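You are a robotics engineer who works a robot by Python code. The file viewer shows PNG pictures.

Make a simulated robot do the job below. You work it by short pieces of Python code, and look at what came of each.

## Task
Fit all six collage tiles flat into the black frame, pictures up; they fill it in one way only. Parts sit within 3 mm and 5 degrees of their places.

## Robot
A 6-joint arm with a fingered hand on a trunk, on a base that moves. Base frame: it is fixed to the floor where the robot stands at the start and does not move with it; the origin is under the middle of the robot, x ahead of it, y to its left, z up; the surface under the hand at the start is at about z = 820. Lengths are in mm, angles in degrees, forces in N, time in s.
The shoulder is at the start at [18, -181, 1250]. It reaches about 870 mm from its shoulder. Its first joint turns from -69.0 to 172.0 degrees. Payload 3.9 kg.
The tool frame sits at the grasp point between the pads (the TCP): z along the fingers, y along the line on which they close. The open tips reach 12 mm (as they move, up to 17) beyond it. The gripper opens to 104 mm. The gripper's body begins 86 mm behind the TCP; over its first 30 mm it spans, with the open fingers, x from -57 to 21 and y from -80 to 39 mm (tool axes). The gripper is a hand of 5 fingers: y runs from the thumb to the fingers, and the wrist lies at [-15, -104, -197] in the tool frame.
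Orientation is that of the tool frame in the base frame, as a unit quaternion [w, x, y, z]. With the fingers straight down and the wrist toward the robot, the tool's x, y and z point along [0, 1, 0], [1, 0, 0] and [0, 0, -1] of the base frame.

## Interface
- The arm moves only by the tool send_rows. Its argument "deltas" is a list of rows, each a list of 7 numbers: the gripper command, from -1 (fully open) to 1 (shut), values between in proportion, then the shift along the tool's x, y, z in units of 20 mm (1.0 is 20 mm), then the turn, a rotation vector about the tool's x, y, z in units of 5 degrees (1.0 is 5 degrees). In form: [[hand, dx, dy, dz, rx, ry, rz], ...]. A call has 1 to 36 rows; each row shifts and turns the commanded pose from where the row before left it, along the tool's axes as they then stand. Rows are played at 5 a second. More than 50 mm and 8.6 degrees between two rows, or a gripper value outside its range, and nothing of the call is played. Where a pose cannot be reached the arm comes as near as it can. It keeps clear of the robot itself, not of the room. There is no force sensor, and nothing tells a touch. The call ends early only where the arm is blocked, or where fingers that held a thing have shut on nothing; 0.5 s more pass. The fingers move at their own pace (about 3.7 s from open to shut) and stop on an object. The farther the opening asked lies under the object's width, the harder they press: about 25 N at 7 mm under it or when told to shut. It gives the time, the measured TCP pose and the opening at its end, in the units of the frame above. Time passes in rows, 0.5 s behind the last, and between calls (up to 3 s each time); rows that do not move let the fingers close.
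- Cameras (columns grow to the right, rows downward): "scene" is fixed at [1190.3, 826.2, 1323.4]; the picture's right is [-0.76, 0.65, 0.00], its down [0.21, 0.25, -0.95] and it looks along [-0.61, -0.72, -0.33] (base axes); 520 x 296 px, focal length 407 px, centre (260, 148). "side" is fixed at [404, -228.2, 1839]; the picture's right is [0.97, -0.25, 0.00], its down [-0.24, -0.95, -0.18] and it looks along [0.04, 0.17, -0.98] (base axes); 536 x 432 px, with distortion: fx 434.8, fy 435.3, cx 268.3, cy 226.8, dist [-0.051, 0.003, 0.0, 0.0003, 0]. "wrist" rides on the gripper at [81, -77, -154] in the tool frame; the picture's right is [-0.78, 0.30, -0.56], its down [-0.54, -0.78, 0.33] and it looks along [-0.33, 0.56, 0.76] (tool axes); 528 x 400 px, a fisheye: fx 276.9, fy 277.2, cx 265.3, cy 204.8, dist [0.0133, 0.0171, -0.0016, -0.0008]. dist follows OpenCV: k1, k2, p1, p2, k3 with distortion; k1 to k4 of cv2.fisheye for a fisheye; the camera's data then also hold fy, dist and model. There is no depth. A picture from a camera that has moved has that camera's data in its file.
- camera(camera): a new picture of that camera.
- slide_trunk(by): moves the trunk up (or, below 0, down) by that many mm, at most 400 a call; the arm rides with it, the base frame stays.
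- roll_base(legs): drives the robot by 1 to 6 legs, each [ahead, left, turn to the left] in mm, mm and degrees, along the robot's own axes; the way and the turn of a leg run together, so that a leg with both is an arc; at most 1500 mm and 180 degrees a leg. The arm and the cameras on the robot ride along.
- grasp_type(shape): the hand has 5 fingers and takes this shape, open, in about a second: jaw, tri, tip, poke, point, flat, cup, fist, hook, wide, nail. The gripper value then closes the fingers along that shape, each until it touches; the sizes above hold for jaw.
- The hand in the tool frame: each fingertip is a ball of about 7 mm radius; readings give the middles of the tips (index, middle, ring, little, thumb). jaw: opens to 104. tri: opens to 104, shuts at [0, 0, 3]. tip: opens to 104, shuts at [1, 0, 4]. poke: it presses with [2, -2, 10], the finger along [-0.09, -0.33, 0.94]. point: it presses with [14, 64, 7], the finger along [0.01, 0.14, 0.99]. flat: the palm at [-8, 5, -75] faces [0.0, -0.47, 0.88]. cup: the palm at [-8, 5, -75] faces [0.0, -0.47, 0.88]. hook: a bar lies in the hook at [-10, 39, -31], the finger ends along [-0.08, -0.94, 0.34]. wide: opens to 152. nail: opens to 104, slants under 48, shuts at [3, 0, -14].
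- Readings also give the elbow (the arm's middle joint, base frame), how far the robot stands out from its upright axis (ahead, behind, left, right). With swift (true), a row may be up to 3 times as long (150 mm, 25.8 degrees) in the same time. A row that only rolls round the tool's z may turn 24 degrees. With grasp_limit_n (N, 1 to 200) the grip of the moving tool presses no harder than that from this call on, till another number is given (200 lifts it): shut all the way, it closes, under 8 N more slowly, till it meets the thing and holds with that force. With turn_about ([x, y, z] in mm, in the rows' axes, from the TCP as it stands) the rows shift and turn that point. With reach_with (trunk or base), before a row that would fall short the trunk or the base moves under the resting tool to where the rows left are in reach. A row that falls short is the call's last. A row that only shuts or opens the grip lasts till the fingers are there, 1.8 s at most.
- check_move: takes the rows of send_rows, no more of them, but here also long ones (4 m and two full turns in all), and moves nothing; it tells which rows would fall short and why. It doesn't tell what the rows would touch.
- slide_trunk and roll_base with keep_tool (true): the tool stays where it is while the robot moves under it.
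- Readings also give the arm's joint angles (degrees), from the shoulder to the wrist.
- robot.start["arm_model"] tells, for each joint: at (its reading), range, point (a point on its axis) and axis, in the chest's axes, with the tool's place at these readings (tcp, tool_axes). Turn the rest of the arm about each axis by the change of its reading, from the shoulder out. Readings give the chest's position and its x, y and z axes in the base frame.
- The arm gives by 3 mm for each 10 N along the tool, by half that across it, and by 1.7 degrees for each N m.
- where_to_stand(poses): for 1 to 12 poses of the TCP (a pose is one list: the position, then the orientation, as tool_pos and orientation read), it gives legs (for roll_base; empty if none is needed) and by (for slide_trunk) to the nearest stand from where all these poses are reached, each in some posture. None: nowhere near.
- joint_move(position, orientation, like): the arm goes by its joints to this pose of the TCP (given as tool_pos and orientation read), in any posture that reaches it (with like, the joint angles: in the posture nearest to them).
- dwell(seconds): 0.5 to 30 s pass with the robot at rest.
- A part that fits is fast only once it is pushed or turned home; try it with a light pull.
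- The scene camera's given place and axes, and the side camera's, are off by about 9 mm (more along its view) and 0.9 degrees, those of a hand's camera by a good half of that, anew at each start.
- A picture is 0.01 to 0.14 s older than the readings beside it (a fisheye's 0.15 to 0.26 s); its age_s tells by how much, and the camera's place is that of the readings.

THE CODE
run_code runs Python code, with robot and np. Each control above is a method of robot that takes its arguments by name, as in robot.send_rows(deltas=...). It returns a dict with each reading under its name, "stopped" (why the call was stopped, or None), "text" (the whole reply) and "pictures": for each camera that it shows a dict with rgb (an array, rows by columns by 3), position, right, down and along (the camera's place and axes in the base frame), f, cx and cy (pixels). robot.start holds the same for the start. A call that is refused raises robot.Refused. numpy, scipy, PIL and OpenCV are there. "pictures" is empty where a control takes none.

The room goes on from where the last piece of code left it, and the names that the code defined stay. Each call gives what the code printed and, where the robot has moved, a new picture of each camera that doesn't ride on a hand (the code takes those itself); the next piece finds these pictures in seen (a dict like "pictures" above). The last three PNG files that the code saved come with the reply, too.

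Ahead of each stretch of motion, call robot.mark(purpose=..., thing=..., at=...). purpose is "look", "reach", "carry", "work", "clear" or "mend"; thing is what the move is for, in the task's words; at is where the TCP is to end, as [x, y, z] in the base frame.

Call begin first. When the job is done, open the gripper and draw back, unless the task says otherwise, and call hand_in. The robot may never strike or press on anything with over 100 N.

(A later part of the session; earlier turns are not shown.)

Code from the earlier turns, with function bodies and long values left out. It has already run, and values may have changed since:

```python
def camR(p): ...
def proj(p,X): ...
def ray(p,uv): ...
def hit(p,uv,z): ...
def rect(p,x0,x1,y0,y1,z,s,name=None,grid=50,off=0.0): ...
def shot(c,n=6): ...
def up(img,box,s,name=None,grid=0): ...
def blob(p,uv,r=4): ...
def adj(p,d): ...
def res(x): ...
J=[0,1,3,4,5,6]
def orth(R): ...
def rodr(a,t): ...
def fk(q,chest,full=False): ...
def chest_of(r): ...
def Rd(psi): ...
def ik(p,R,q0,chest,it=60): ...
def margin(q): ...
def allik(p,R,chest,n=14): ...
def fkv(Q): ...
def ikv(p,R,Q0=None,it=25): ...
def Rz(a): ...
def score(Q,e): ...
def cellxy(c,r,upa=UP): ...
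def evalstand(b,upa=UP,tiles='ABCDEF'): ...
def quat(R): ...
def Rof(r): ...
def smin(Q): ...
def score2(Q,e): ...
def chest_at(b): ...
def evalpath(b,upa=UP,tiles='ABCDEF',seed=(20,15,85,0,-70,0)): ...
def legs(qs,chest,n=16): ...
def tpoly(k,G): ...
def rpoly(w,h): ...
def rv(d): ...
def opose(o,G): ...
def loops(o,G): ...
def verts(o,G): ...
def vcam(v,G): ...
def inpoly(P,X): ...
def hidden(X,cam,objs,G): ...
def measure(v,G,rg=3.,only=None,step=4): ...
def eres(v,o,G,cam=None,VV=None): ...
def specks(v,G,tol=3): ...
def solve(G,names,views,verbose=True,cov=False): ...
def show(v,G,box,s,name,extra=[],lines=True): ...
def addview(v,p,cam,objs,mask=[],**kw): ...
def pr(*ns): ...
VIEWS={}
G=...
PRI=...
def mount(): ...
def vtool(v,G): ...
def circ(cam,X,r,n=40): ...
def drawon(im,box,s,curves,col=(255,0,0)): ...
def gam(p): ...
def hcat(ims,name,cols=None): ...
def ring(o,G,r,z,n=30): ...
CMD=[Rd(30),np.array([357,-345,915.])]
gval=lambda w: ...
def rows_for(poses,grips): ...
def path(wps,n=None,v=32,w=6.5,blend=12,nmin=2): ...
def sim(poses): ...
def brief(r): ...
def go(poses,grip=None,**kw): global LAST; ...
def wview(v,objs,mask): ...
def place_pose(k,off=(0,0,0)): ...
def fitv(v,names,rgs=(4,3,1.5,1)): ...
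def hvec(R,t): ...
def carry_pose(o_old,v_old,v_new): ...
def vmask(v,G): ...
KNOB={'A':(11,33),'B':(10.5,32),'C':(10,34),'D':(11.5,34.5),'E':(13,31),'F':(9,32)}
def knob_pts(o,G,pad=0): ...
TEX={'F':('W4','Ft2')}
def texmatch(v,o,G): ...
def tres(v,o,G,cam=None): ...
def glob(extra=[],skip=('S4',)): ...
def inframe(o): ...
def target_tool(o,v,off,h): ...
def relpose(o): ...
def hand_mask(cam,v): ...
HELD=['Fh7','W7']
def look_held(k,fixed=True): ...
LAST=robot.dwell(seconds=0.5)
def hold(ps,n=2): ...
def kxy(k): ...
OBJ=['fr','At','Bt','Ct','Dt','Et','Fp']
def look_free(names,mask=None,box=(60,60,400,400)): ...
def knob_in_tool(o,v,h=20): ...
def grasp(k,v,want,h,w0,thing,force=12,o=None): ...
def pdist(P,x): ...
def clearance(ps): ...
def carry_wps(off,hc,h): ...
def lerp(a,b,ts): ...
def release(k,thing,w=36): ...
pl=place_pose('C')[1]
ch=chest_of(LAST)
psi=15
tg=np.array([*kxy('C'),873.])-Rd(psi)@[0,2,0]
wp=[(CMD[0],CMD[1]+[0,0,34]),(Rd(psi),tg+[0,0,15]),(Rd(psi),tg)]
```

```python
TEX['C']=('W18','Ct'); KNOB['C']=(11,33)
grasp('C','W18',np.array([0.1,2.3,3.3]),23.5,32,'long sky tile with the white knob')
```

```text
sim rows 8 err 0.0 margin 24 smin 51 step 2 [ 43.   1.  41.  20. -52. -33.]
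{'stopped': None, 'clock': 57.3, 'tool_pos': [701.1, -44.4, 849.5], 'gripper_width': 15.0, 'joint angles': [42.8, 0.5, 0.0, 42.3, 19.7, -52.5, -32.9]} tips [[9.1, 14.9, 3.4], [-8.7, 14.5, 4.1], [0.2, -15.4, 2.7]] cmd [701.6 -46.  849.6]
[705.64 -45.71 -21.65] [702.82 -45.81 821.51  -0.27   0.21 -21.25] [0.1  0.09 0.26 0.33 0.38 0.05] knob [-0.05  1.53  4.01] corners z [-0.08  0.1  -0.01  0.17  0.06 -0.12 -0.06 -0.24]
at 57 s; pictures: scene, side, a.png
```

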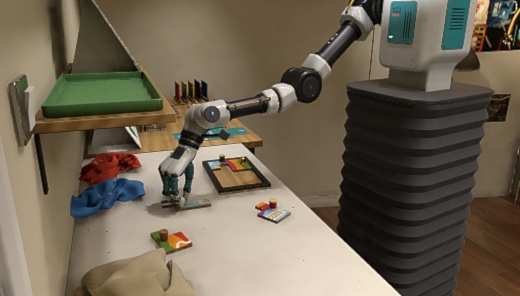

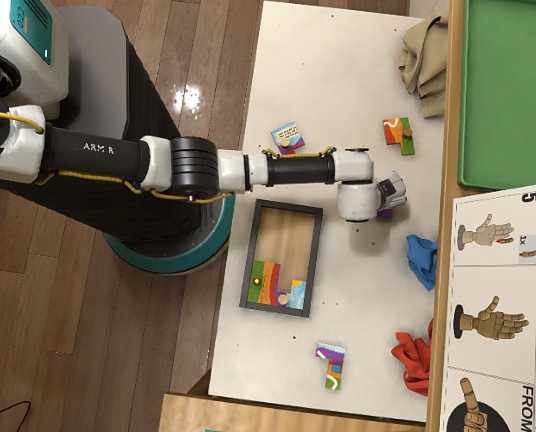

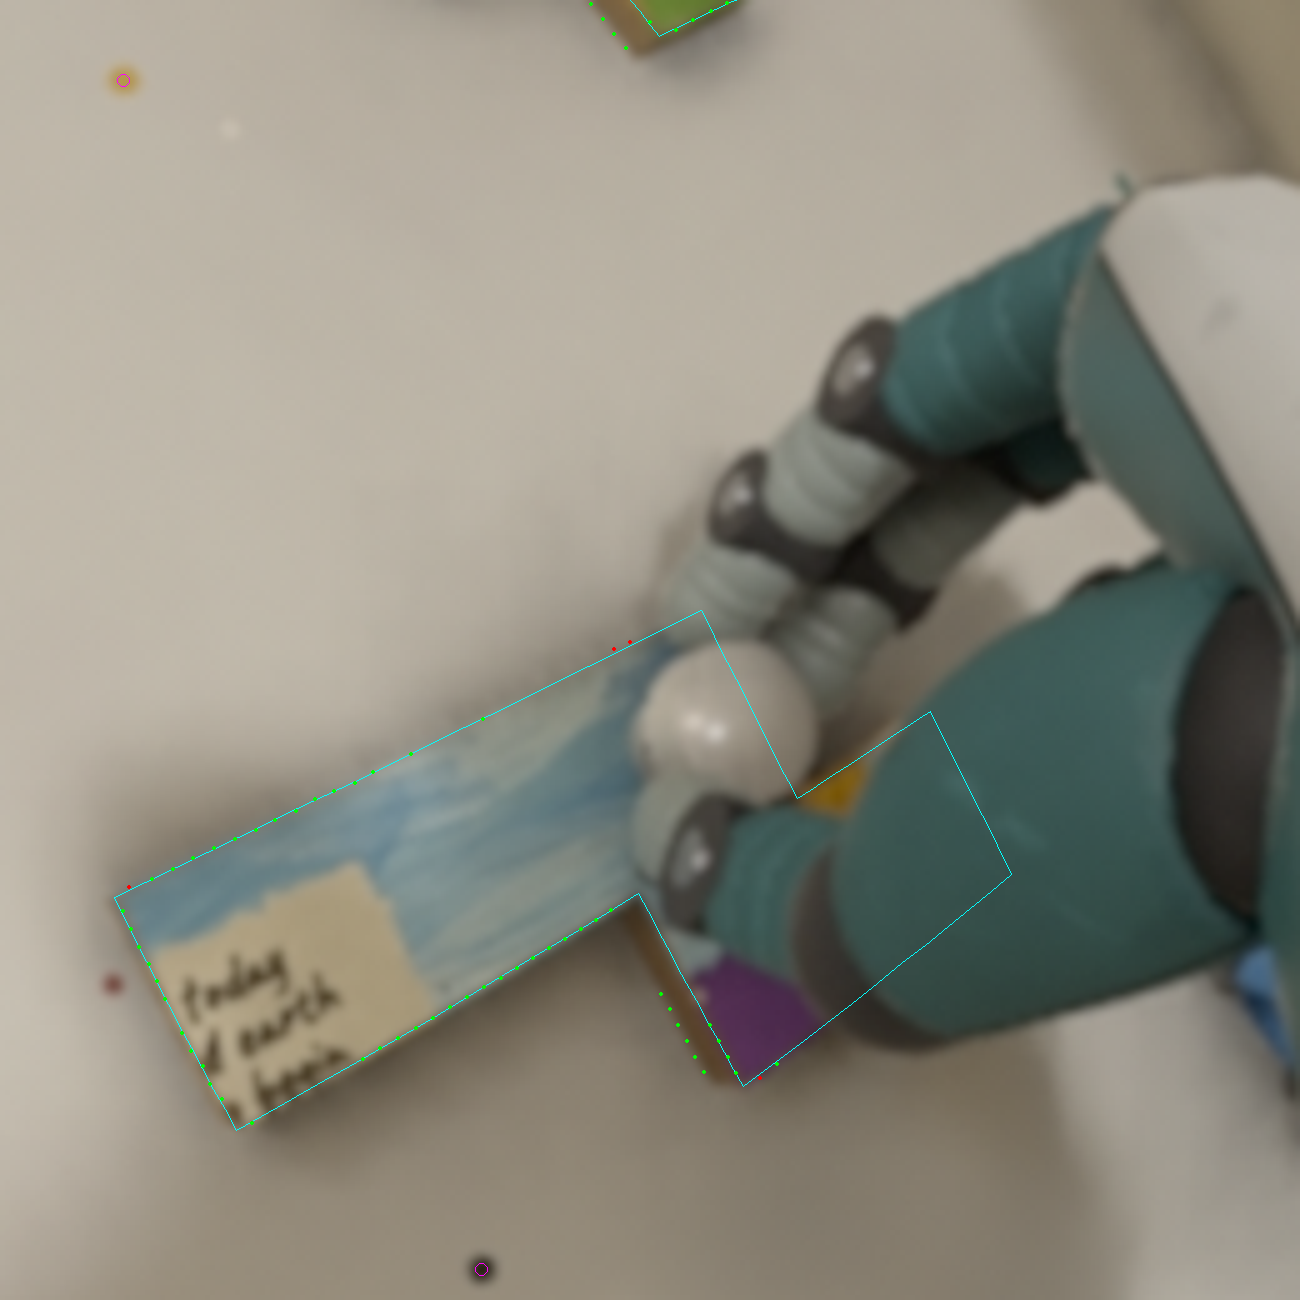

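```python
wp=carry_wps((-3,.4,0),26,13.5); cl=clearance(path(wp,n=100,blend=7)); print(cl)
def placed_fit():
    v=HELD[1]; ns=[o for o in OBJ if o[1]=='p']; vs=[v,'S'+v[1:],'C'+v[1:]]
    for it in range(2):
        for o in ns: texmatch(v,o,G); texmatch(vs[1],o,G)
        solve(G,ns+['n'+v,HELD[0]],vs,False)
    pr(*ns); print('rel',relpose(HELD[0]))
if min(cl.values())>5:
    robot.mark(purpose='carry',thing='long sky tile with the white knob',at=wp[-1][1].tolist())
    go(hold(path(wp,v=24,w=6,blend=7))); look_held('C'); placed_fit(); show(HELD[1],G,(60,80,400,400),4,'a.png')
```

```text
{'At': 148.9, 'Bt': 143.5, 'Et': 183.3, 'Fp': 39.8, 'Dp': 8.7}
sim rows 23 err 0.0 margin 24 smin 55 step 7 [ 10.   5.  87. -29. -81.  67.]
{'stopped': None, 'clock': 62.8, 'tool_pos': [485.0, -176.1, 869.7], 'gripper_width': 14.5, 'joint angles': [10.1, 4.3, 0.0, 86.7, -29.9, -81.3, 66.9]} tips [[8.5, 14.0, 4.5], [-8.7, 14.5, 4.1], [0.2, -15.4, 2.7]] cmd [ 485.4 -177.2  870.3]
as carried [-4.87 -0.34 13.25 -0.25 -0.05 -0.13]
rel [-5.4  -0.02 13.5   0.94  0.55  0.16] +- [0.12 0.12 0.33 0.43 0.39 0.06] ntex 179 rms 0.15
[[-52.97 -52.88  10.96  11.05  74.17  74.09  42.17  42.08]
 [ 63.24  32.04  32.22   0.3    0.48  31.68  31.59  63.51]
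 [ 14.51  14.    13.39  12.87  12.27  12.78  13.08  13.61]]
tool-cmd [-0.03  1.92 -0.84] n [-2.96 -0.91  1.27  0.04 -0.07  0.06]
Fp [ 0.07 -0.33 -0.4 ] +- [0.16 0.12 0.18]
Dp [ 1.29 -0.55 -0.77] +- [0.38 0.22 0.49]
rel [-5.57  0.04 13.29  0.94  0.47  0.09]
at 63 s; pictures: scene, side, a.png
```

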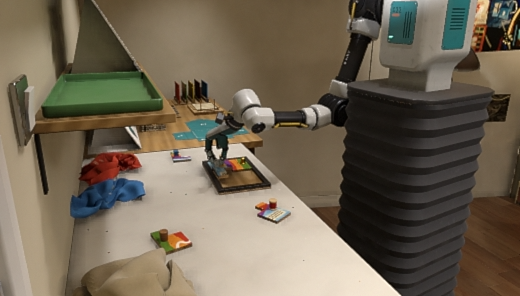

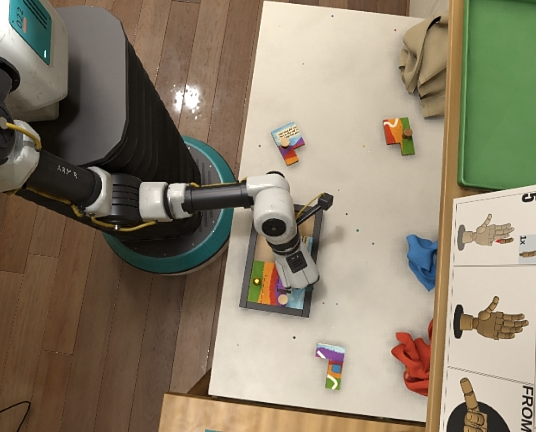

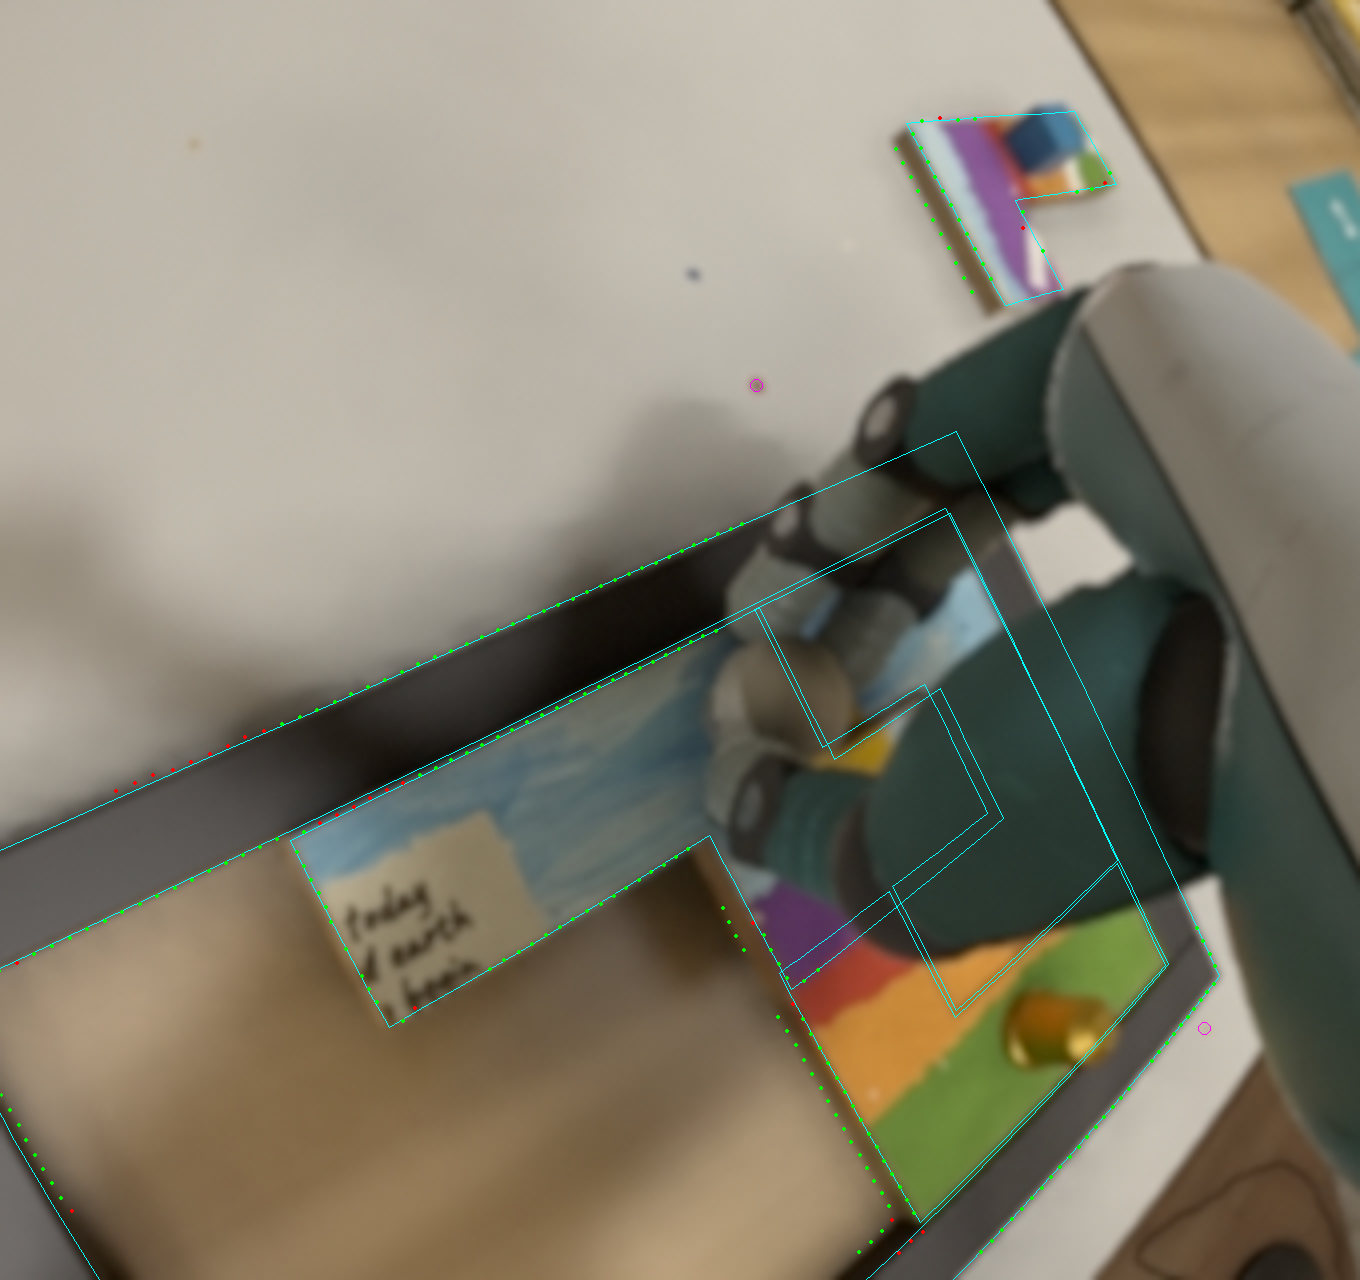

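```python
G['Dp']=np.array([.6,.3,-.1]); G['Fp']=np.array([.55,-.2,.1])
PRI['Dp']=(G['Dp'].copy(),np.array([.25,.4,.3])); PRI['Fp']=(G['Fp'].copy(),np.array([.25,.3,.3]))
HM_G=[[(241,228),(252,205),(283,168),(335,143),(370,142),(528,250),(528,400),(410,400),(365,305),(310,319),(288,320),(268,311),(265,301),(243,295),(235,278),(238,266),(250,258),(277,264),(290,247),(305,234),(325,221),(342,219),(332,204),(314,213),(292,236),(280,254),(245,242)]]
b=target_tool(*HELD,(-2.5,.2,0),10.2)
robot.mark(purpose='carry',thing='long sky tile with the white knob',at=b[1].tolist())
go(hold(path([b],n=3))); look_held('C'); placed_fit(); show(HELD[1],G,(220,190,380,390),7,'b.png',lines=False)
```

```text
sim rows 5 err 0.0 margin 28 smin 104 step 1 [ 11.   5.  85. -29. -81.  67.]
{'stopped': None, 'clock': 63.9, 'tool_pos': [485.8, -179.0, 865.9], 'gripper_width': 13.7, 'joint angles': [10.5, 4.7, 0.0, 85.5, -29.6, -81.3, 66.7]} tips [[8.5, 14.0, 4.5], [-8.0, 14.7, 3.6], [0.2, -15.4, 2.7]] cmd [ 484.8 -180.1  867.2]
as carried [-2.19  0.78 10.44  0.28  0.33  0.16]
rel [-2.25  1.05 10.11  1.37  0.62  2.28] +- [0.12 0.11 0.31 0.36 0.37 0.07] ntex 181 rms 0.13
[[-50.32 -49.09  14.7   15.97  79.04  77.81  45.91  44.65]
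 [ 61.36  30.18  32.73   0.84   3.36  34.53  33.25  65.14]
 [ 11.28  10.52   9.89   9.11   8.48   9.24   9.56  10.34]]
tool-cmd [ 0.34  1.48 -0.82] n [-1.35 -0.62 -0.18  0.01 -0.03  0.04]
Fp [ 0.37 -0.1   0.08] +- [0.14 0.1  0.14]
Dp [ 0.73 -0.25 -0.11] +- [0.2  0.17 0.24]
rel [-2.32  1.09 10.02  1.37  0.58  2.25]
at 64 s; pictures: scene, side, a.png, b.png
```

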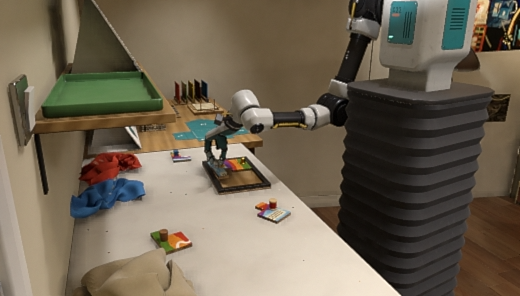

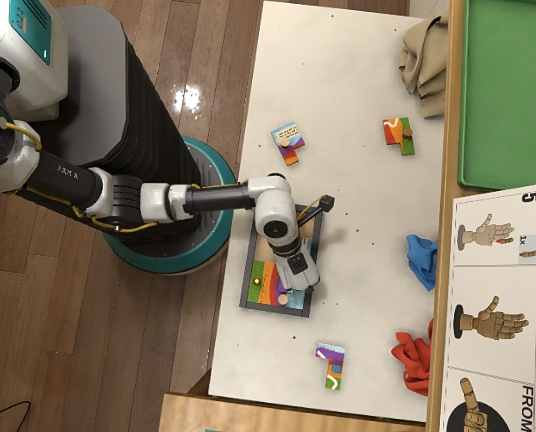

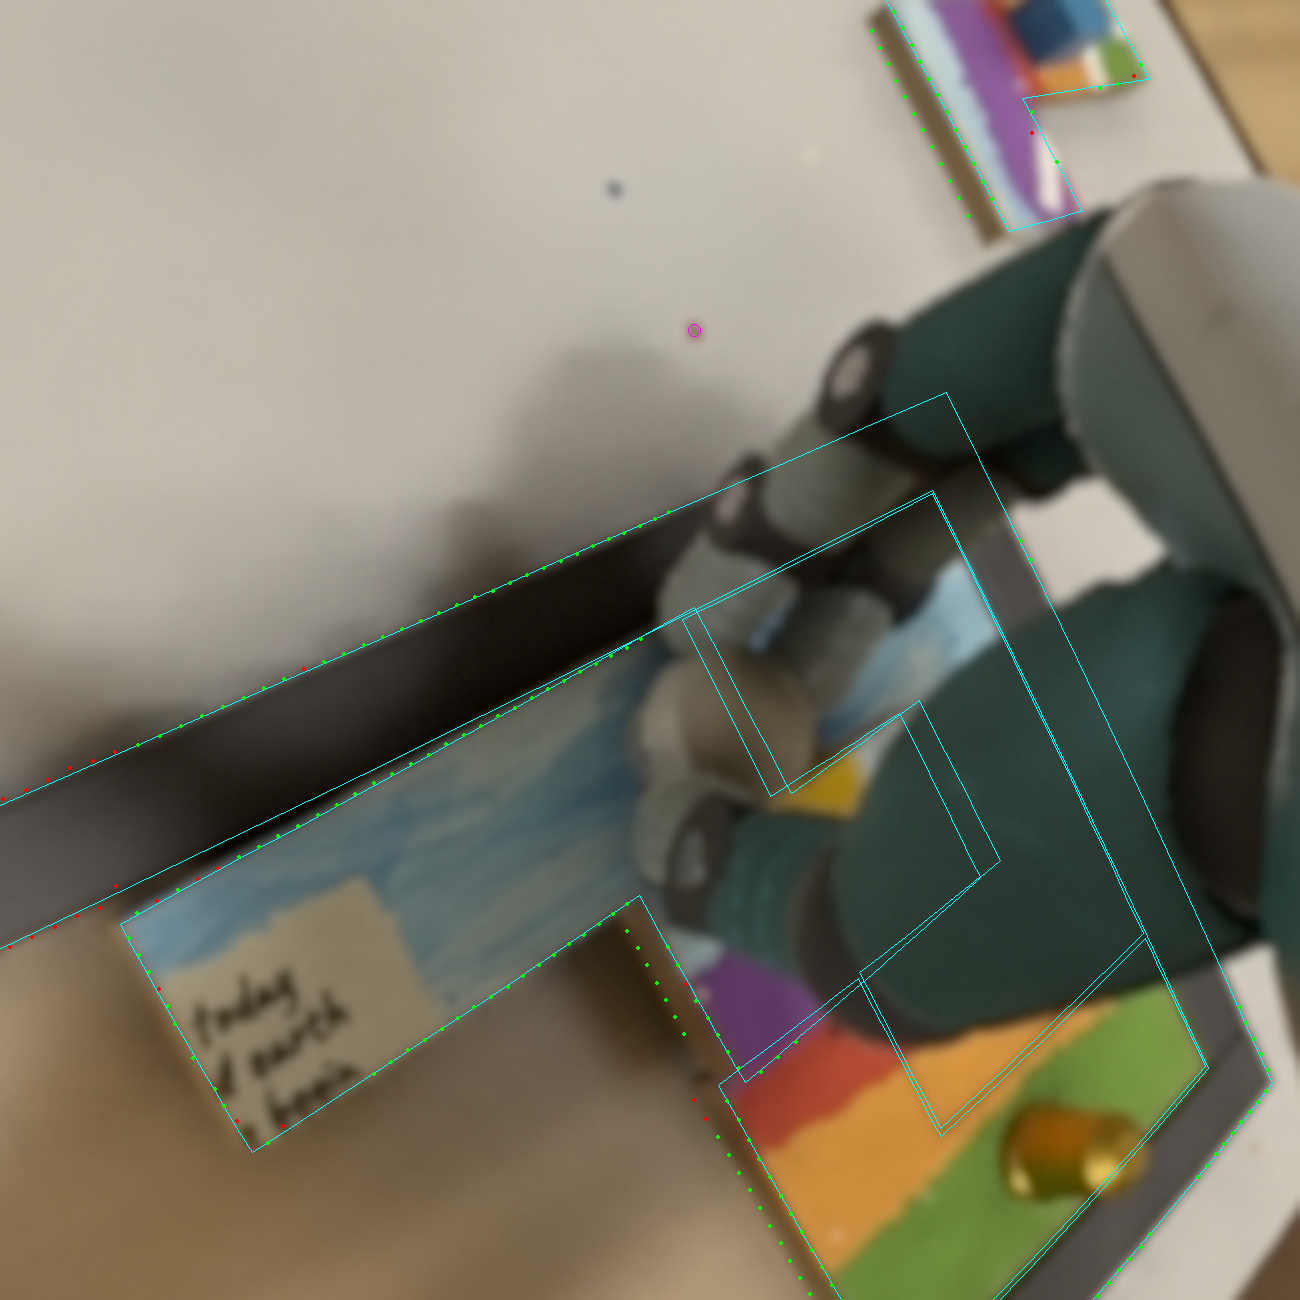

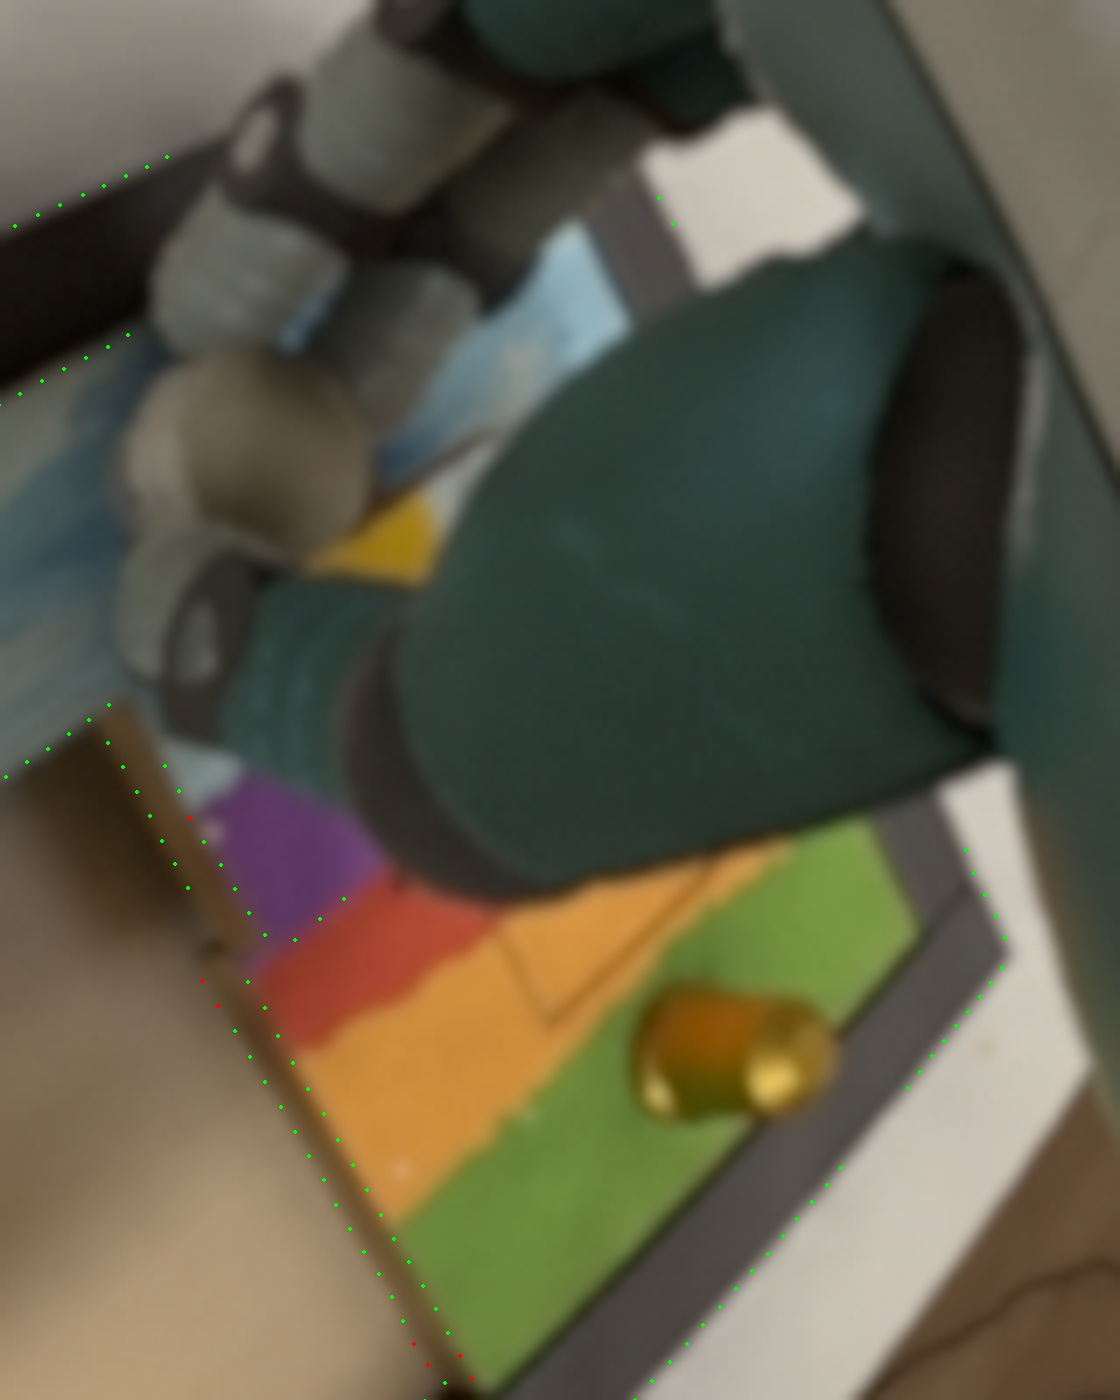

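```python
a=target_tool(*HELD,(-2.2,.15,0),10.0); b=target_tool(*HELD,(-2.2,.15,0),6.4)
robot.mark(purpose='carry',thing='long sky tile with the white knob',at=b[1].tolist())
go(hold(lerp(CMD,a,(.6,1))+lerp(a,b,(.1,.4,.75,1)))); look_held('C'); placed_fit()
```

```text
sim rows 8 err 0.0 margin 28 smin 105 step 2 [ 12.   5.  83. -30. -83.  68.]
{'stopped': None, 'clock': 65.6, 'tool_pos': [485.4, -178.7, 862.4], 'gripper_width': 14.6, 'joint angles': [12.0, 4.1, 0.0, 83.1, -30.7, -83.0, 68.1]} tips [[8.5, 14.0, 4.5], [-8.0, 14.7, 3.6], [0.2, -15.4, 2.7]] cmd [ 484.7 -179.8  863.6]
as carried [-2.45  0.24  6.82 -0.22  0.03 -0.08]
rel [-2.66  0.05  7.   -1.04  0.33 -0.53] +- [0.14 0.12 0.32 0.4  0.37 0.07] ntex 176 rms 0.17
[[-50.04 -50.32  13.52  13.23  76.35  76.64  44.72  45.01]
 [ 64.27  33.08  32.48   0.57  -0.02  31.18  31.48  63.39]
 [  7.16   7.73   7.37   7.95   7.6    7.03   7.21   6.63]]
tool-cmd [ 0.69  1.69 -0.49] n [-0.65 -0.24  0.22  0.03  0.03 -0.06]
Fp [ 0.17 -0.03 -0.03] +- [0.14 0.1  0.14]
Dp [ 0.73 -0.27 -0.12] +- [0.2  0.17 0.25]
rel [-2.73  0.08  6.91 -1.03  0.29 -0.55]
at 66 s; pictures: scene, side, a.png
```

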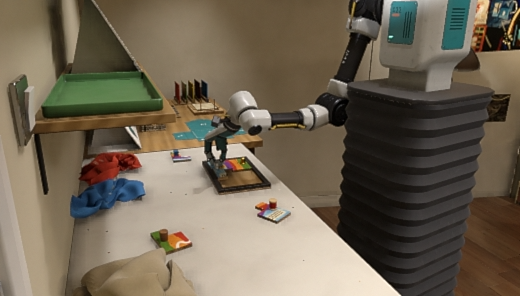

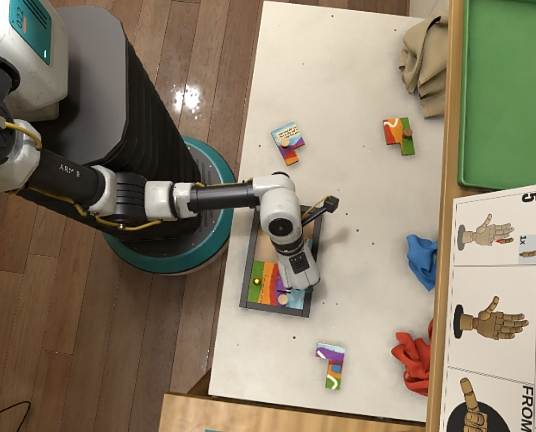

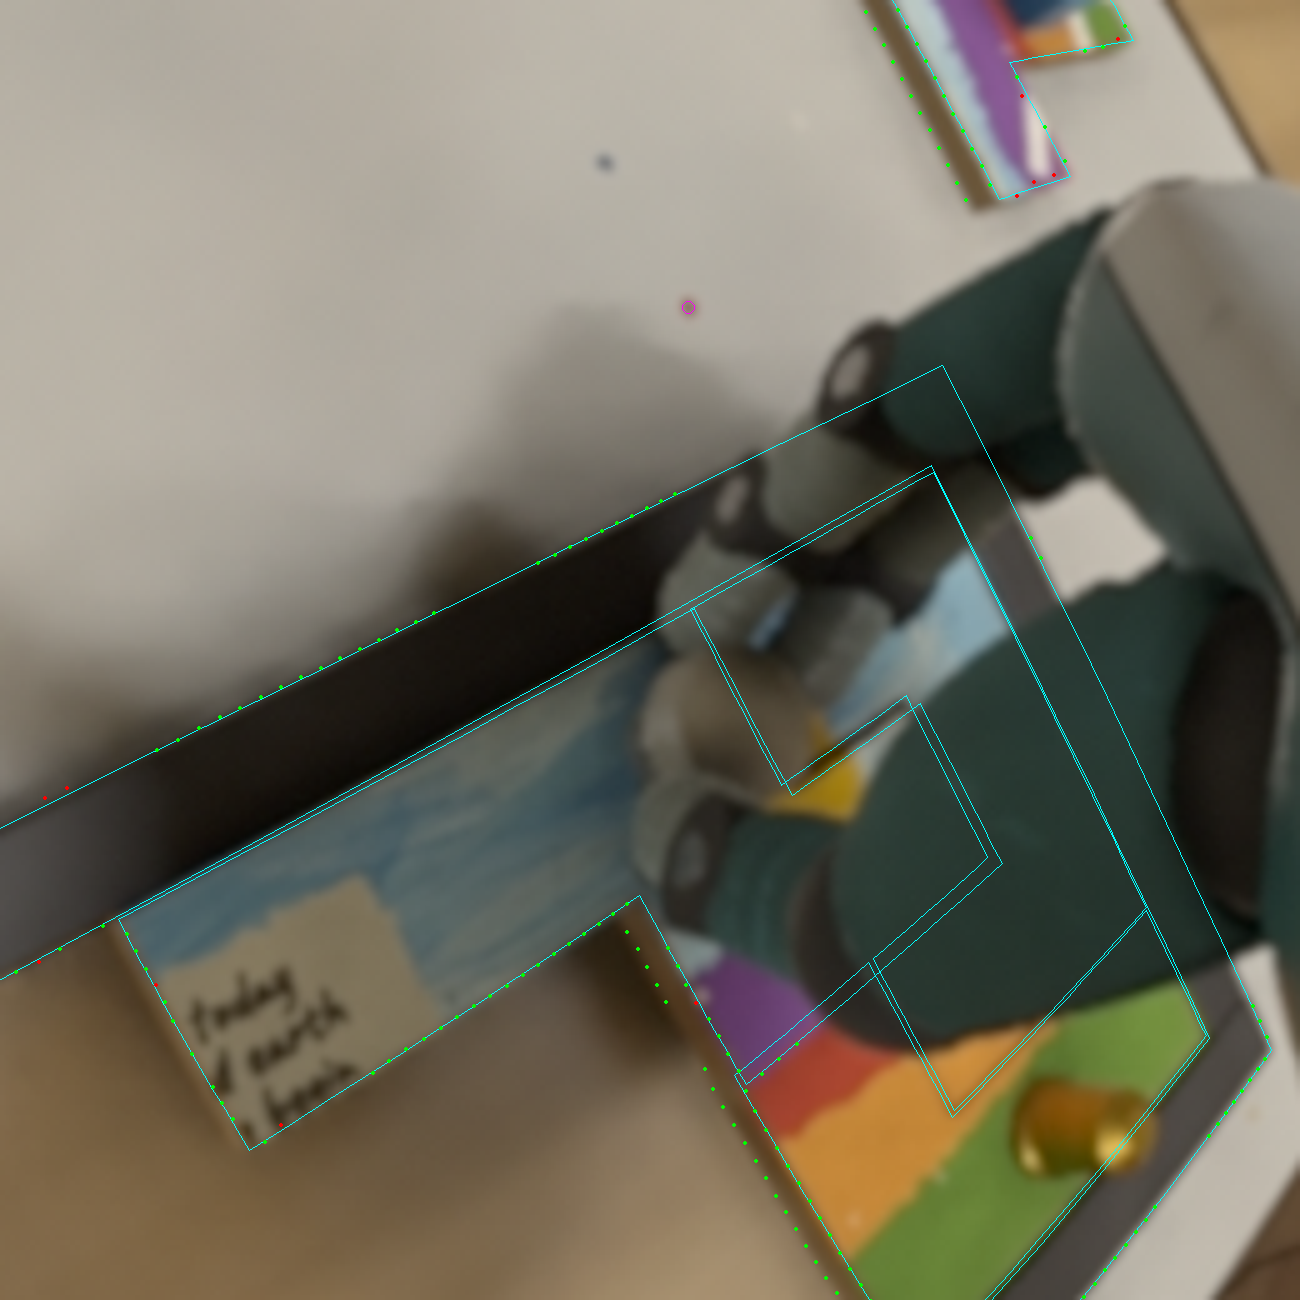

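```python
def nudge(dx=0,dy=0,dz=0,dyaw=0):
    Rf=opose('fr',G)[0]; return (Rz(dyaw)@CMD[0],CMD[1]+Rf@np.array([dx,dy,dz],float))
a=nudge(.5,.15,0,.55); b=nudge(.5,.15,-2.8,.55)
robot.mark(purpose='carry',thing='long sky tile with the white knob',at=b[1].tolist())
go(hold([a]+lerp(a,b,(.2,.6,1)))); look_held('C'); placed_fit()
```

```text
sim rows 6 err 0.0 margin 28 smin 105 step 1 [ 12.   5.  82. -30. -82.  68.]
{'stopped': None, 'clock': 66.9, 'tool_pos': [484.2, -180.1, 859.1], 'gripper_width': 14.6, 'joint angles': [11.7, 4.3, 0.0, 82.8, -30.4, -82.2, 68.0]} tips [[8.5, 14.0, 4.5], [-8.0, 14.7, 3.6], [0.2, -15.4, 2.7]] cmd [ 484.6 -180.3  860.8]
as carried [-1.61 -0.45  3.03 -1.07  0.35 -0.  ]
rel [-1.68 -0.25  3.2  -0.83  0.3  -0.42] +- [0.14 0.13 0.33 0.43 0.41 0.08] ntex 180 rms 0.15
[[-49.09 -49.32  14.52  14.29  77.41  77.64  45.72  45.96]
 [ 63.83  32.63  32.15   0.23  -0.24  30.96  31.2   63.12]
 [  3.38   3.83   3.51   3.97   3.64   3.19   3.36   2.9 ]]
tool-cmd [-0.13  1.41 -1.67] n [ 0.3   0.19  0.31 -0.06  0.07  0.03]
Fp [ 0.13 -0.1  -0.09] +- [0.14 0.1  0.14]
Dp [ 0.72 -0.3  -0.05] +- [0.2  0.17 0.25]
rel [-1.69 -0.27  3.21 -0.82  0.3  -0.43]
at 67 s; pictures: scene, side, a.png
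```

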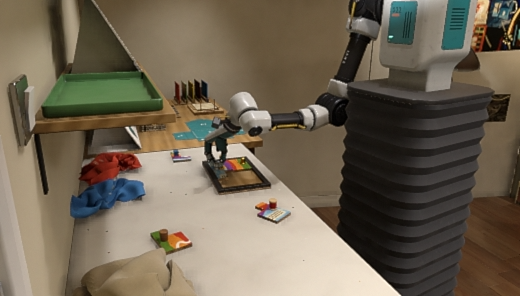

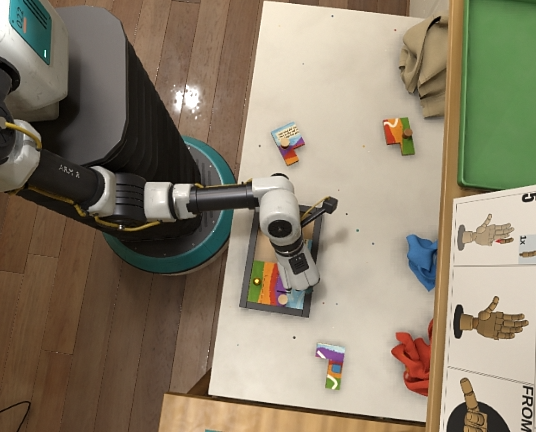

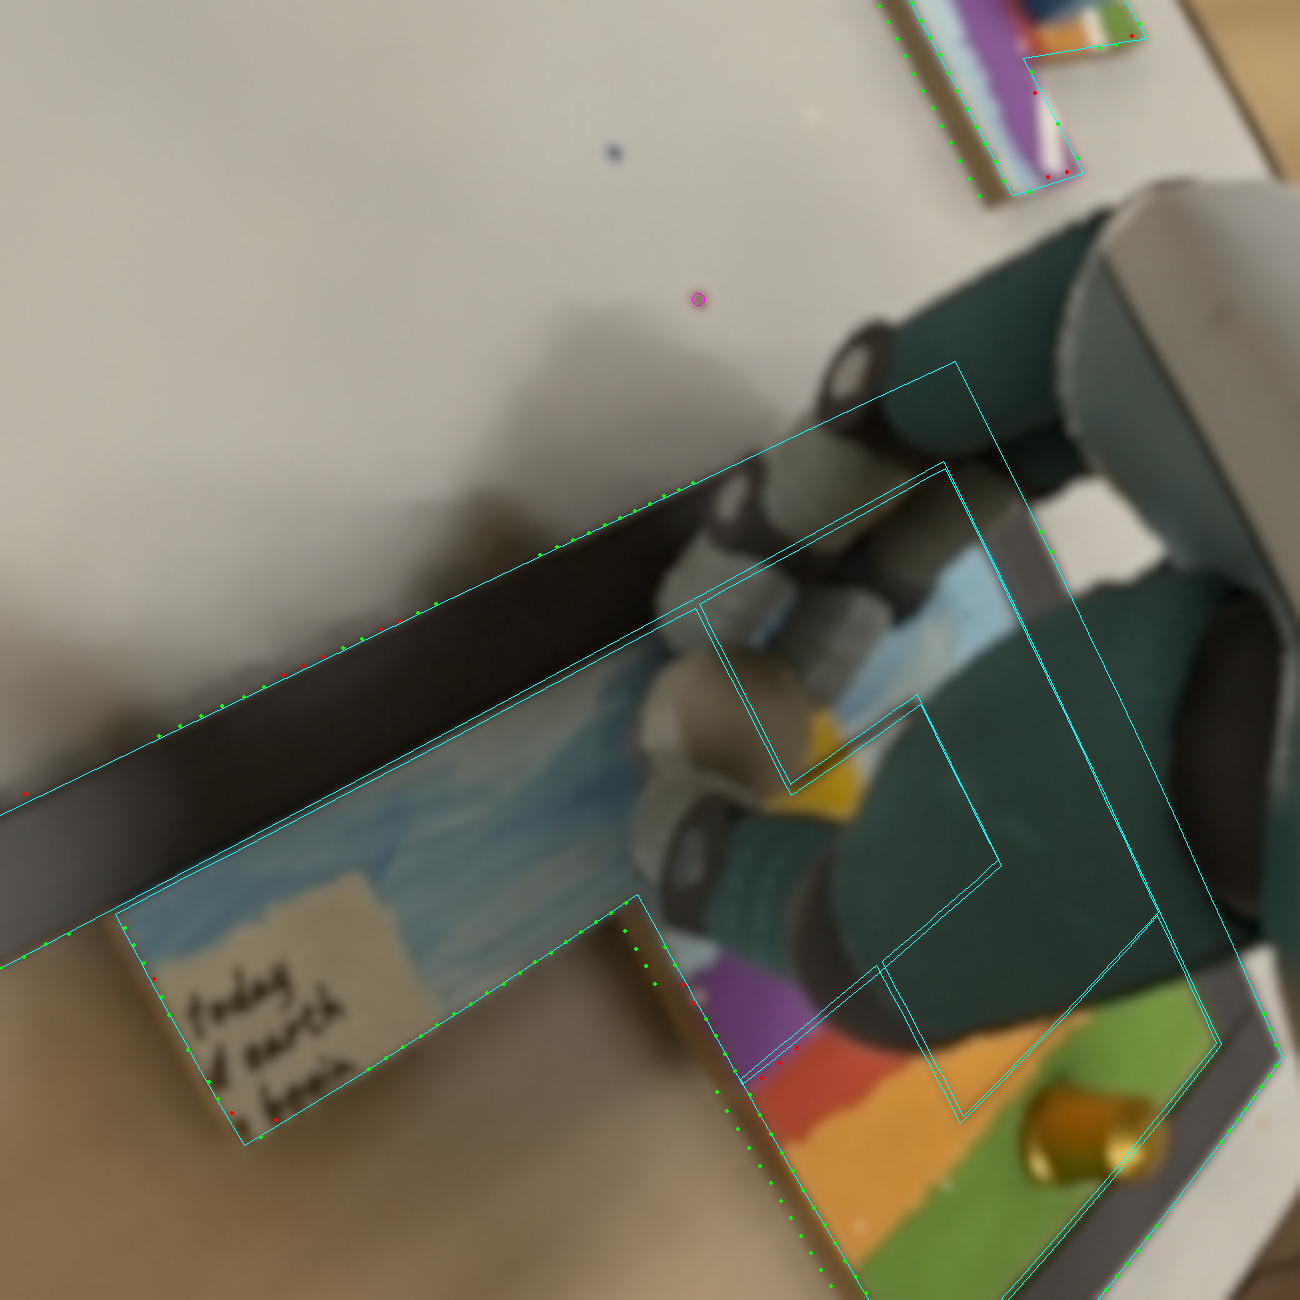

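```python
b=nudge(2.3,.6,-3.2,0)
robot.mark(purpose='carry',thing='long sky tile with the white knob',at=b[1].tolist())
go(hold(path([b],n=3))); look_held('C'); placed_fit()
ims=[]
for v in ('W7','W12','W20','W14','C1','S3'):
    cam=vcam(v,G); R,t=opose('Et',G); u=proj(cam,t+[0,0,20]).round().astype(int); h=11 if v[0]!='W' else 22; b_=(u[0]-h,u[1]-h,u[0]+h,u[1]+h); s=242//h
    cube=np.array([[x,y,z] for x in (-8.5,8.5) for y in (-8.5,8.5) for z in np.linspace(8.4,30,6)])@R.T+t
    ims.append(drawon(up(gam(VIEWS[v]['p']),b_,s),b_,s,[proj(cam,cube)],(255,0,0)))
hcat(ims,'c.png',3)
ch=chest_of(LAST); pl=place_pose('E')[1]; tg=np.array([*kxy('E'),870])
for psi in (-30,-23,-10,0,10,22):
    o=[]
    for p_,ps_ in ((tg+[0,0,15],psi),(tg+[0,0,-25],psi),(pl+[0,0,65],psi-90),(pl+[0,0,25],psi-90)):
        q,e=ik(p_,Rd(ps_),[20,15,0,85,0,-70,0],ch); o.append((q[J].round().astype(int).tolist(),round(float(e),1),int(smin(q[J][None])[0])))
    print(psi,o)
```

```text
sim rows 5 err 0.0 margin 28 smin 105 step 1 [ 12.   5.  82. -30. -82.  68.]
{'stopped': None, 'clock': 68.2, 'tool_pos': [484.8, -181.3, 855.7], 'gripper_width': 14.6, 'joint angles': [11.7, 4.6, 0.0, 82.3, -30.2, -81.8, 68.2]} tips [[8.5, 14.0, 4.5], [-8.0, 14.7, 3.6], [0.2, -15.4, 2.7]] cmd [ 484.3 -182.7  857.6]
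as carried [-0.38  0.18  0.2  -0.84  0.27 -0.46]
rel [-0.47  0.13  0.11 -0.74  0.55 -0.49] +- [0.14 0.14 0.35 0.47 0.41 0.08] ntex 175 rms 0.17
[[-47.86 -48.12  15.72  15.45  78.57  78.83  46.91  47.18]
 [ 64.29  33.09  32.54   0.62   0.08  31.28  31.56  63.48]
 [  0.66   1.06   0.46   0.88   0.28  -0.13   0.17  -0.24]]
tool-cmd [ 0.11  2.41 -1.46] n [ 0.31  0.17 -0.36 -0.05  0.01 -0.11]
Fp [ 0.27 -0.12 -0.03] +- [0.14 0.1  0.14]
Dp [ 0.66 -0.55  0.01] +- [0.2  0.16 0.24]
rel [-0.43  0.13  0.16 -0.76  0.57 -0.48]
-30 [([27, 36, 55, 32, -50, 0], 0.0, 59), ([31, 34, 43, 33, -43, -6], 0.0, 44), ([15, -3, 85, -40, -110, 101], 0.0, 117), ([14, -3, 79, -38, -104, 105], 0.0, 111)]
-23 [([28, 38, 53, 40, -51, -11], 0.0, 53), ([33, 35, 40, 41, -44, -19], 0.0, 35), ([12, -3, 88, -41, -106, 94], 0.0, 115), ([11, -3, 81, -39, -100, 99], 0.0, 113)]
-10 [([34, 39, 44, 51, -54, -34], 0.0, 37), ([44, 36, 24, 54, -47, -48], 3.4, 7), ([8, -3, 93, -41, -99, 83], 0.0, 110), ([7, -3, 87, -40, -93, 88], 0.0, 110)]
0 [([45, 39, 28, 57, -57, -56], 0.0, 10), ([47, 37, 19, 59, -52, -63], 23.0, 1), ([6, -3, 97, -39, -94, 74], 0.0, 105), ([4, -3, 91, -39, -88, 79], 0.0, 106)]
10 [([45, 39, 30, 61, -64, -65], 24.1, 12), ([45, 37, 25, 62, -61, -70], 48.5, 5), ([3, -2, 100, -36, -89, 66], 0.0, 100), ([1, -2, 94, -36, -83, 70], 0.0, 101)]
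22 [([42, 40, 34, 64, -72, -74], 47.4, 19), ([42, 37, 30, 65, -71, -79], 78.5, 12), ([0, 0, 105, -31, -83, 56], 0.0, 95), ([-2, 0, 98, -31, -77, 60], 0.0, 97)]
at 68 s; pictures: scene, side, a.png, c.png
```

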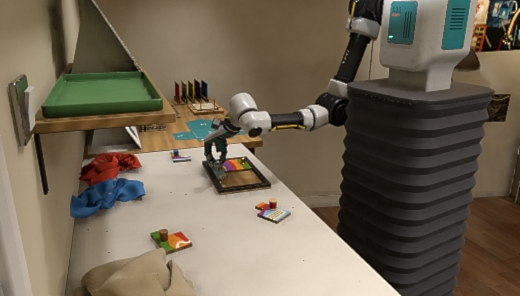

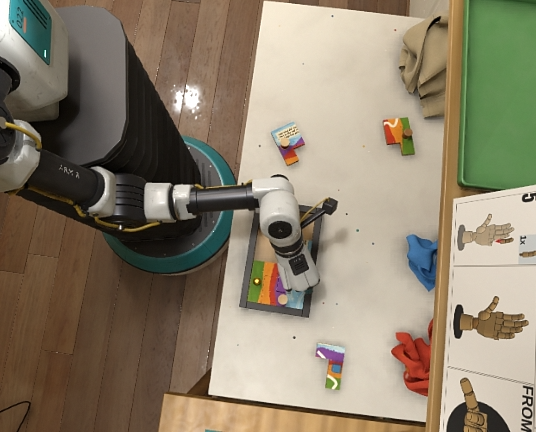

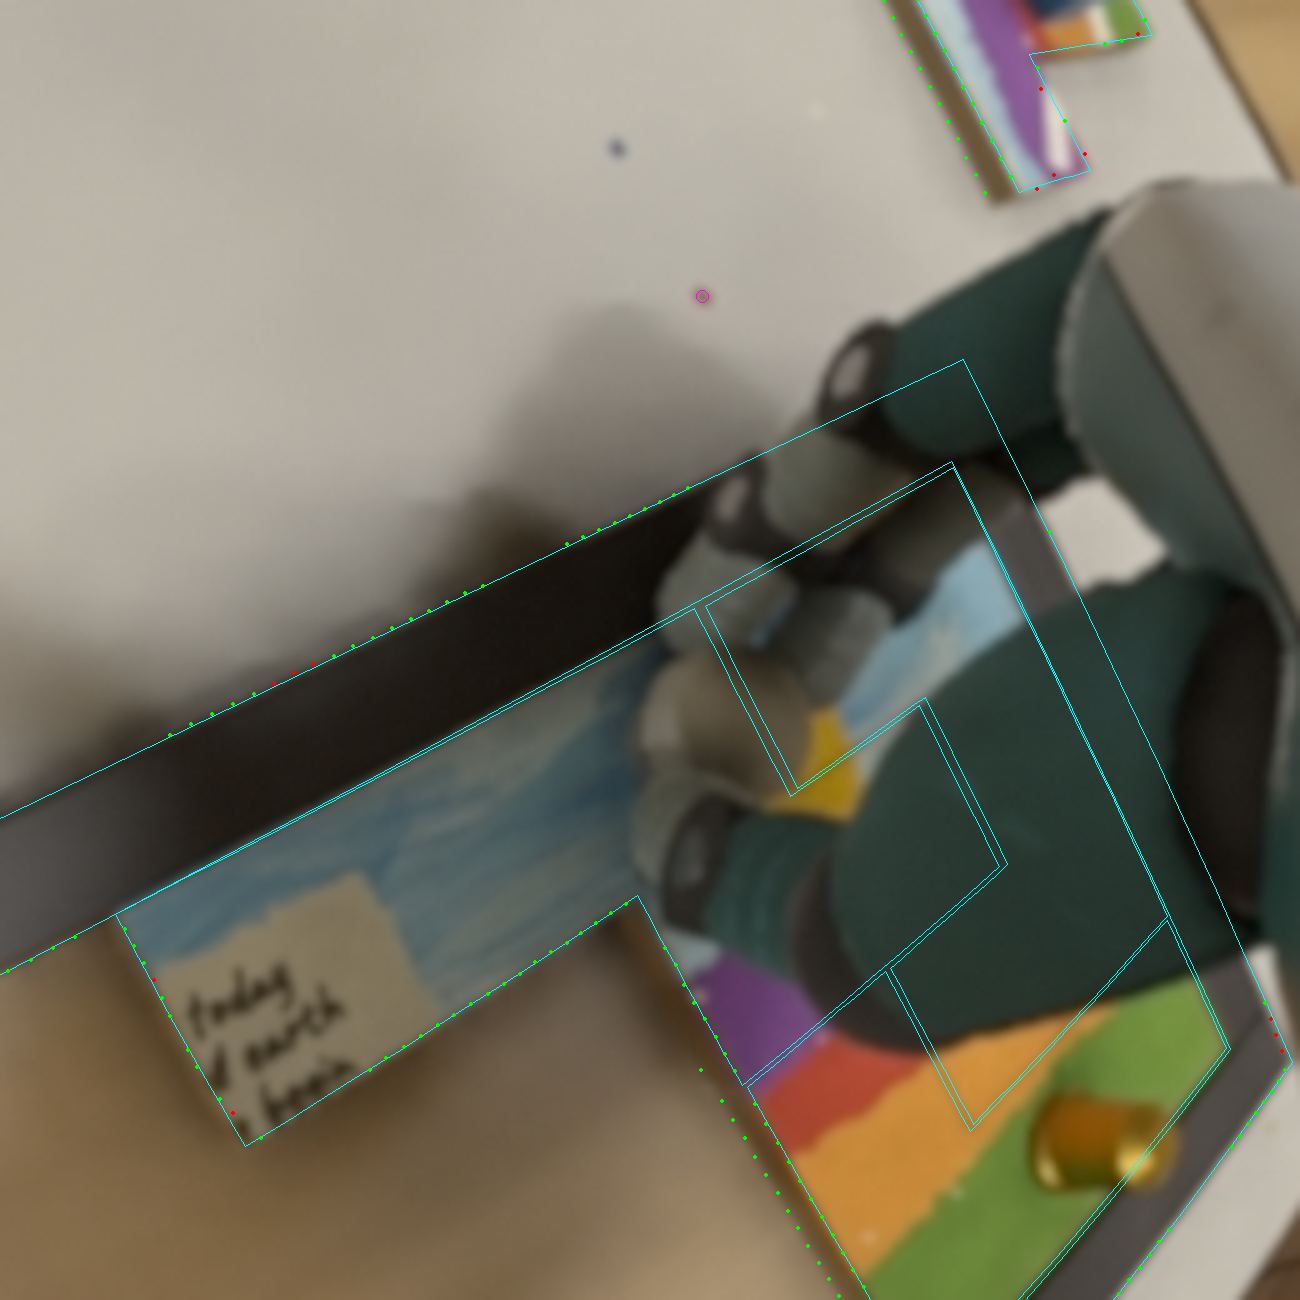

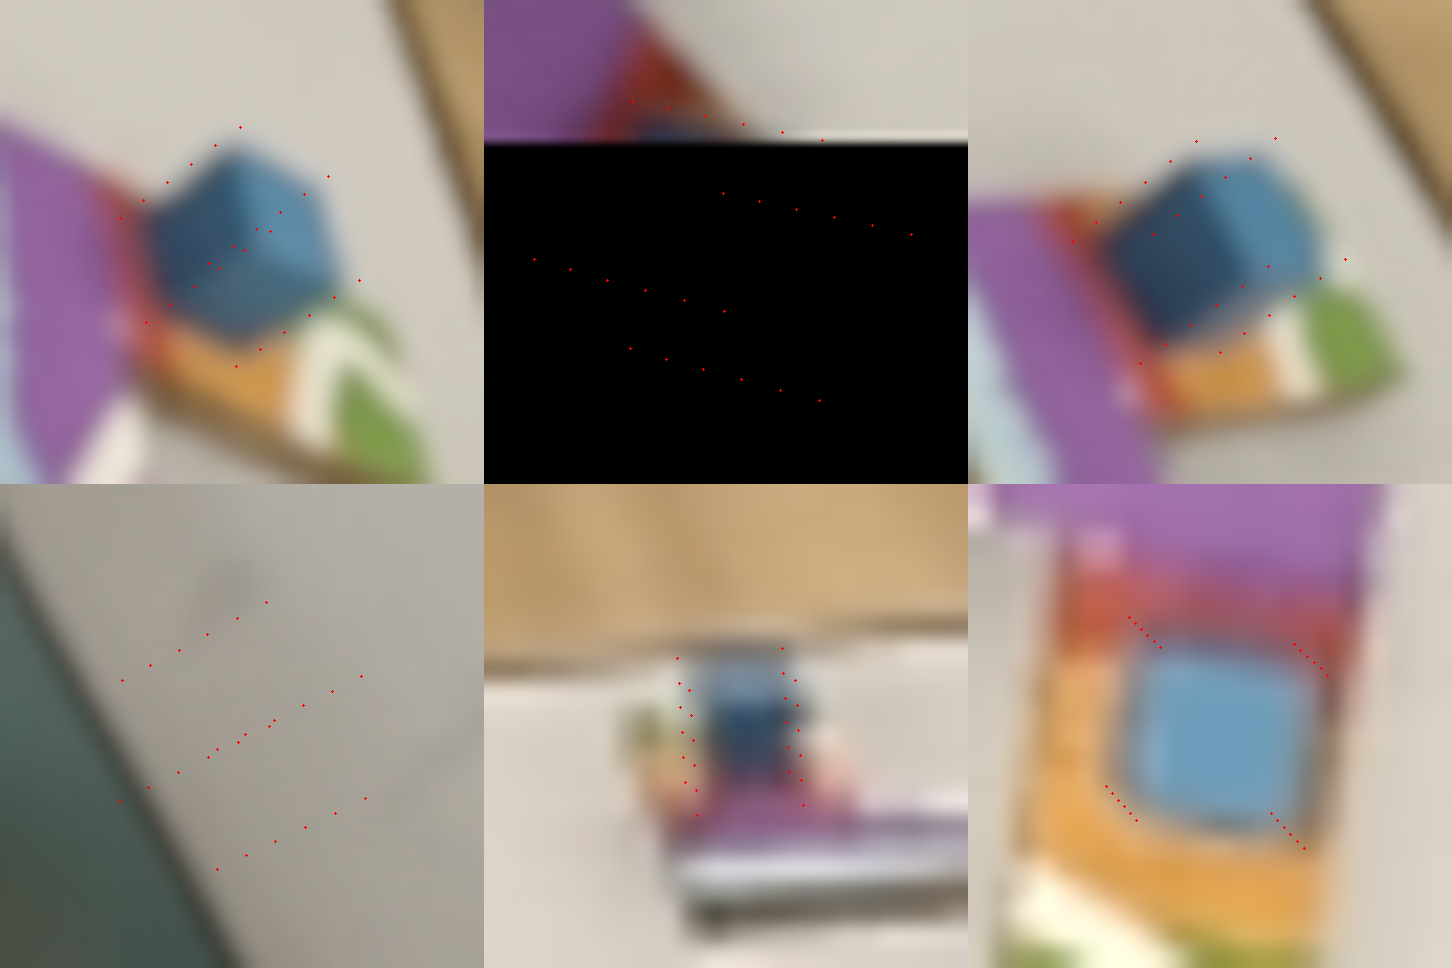

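```python
b=nudge(1.0,0,.2,0)
robot.mark(purpose='work',thing='long sky tile with the white knob',at=b[1].tolist())
go(hold([b])); look_held('C'); placed_fit()
```

```text
sim rows 3 err 0.0 margin 28 smin 105 step 1 [ 12.   5.  82. -30. -82.  68.]
{'stopped': None, 'clock': 68.8, 'tool_pos': [483.6, -183.4, 856.5], 'gripper_width': 14.7, 'joint angles': [11.8, 4.8, 0.0, 82.2, -30.0, -81.8, 68.2]} tips [[8.5, 14.0, 4.5], [-9.6, 15.2, 4.2], [0.2, -15.4, 2.7]] cmd [ 483.9 -183.6  857.8]
as carried [ 0.98  0.56  0.63 -0.74  0.62 -0.46]
rel [ 0.97  0.58  0.76 -0.65  0.53 -0.17] +- [0.14 0.13 0.35 0.46 0.41 0.08] ntex 178 rms 0.16
[[-46.5  -46.6   17.25  17.15  80.28  80.37  48.45  48.54]
 [ 64.31  33.1   32.91   0.99   0.79  31.99  32.09  64.01]
 [  1.32   1.67   1.09   1.45   0.87   0.51   0.81   0.44]]
tool-cmd [ 0.32  1.79 -1.13] n [-0.2   0.37  0.03 -0.07  0.03 -0.07]
Fp [ 0.19 -0.12 -0.06] +- [0.14 0.1  0.13]
Dp [ 0.69 -0.48 -0.06] +- [0.2  0.17 0.24]
rel [ 0.94  0.57  0.74 -0.64  0.52 -0.18]
at 69 s; pictures: scene, side, a.png
```

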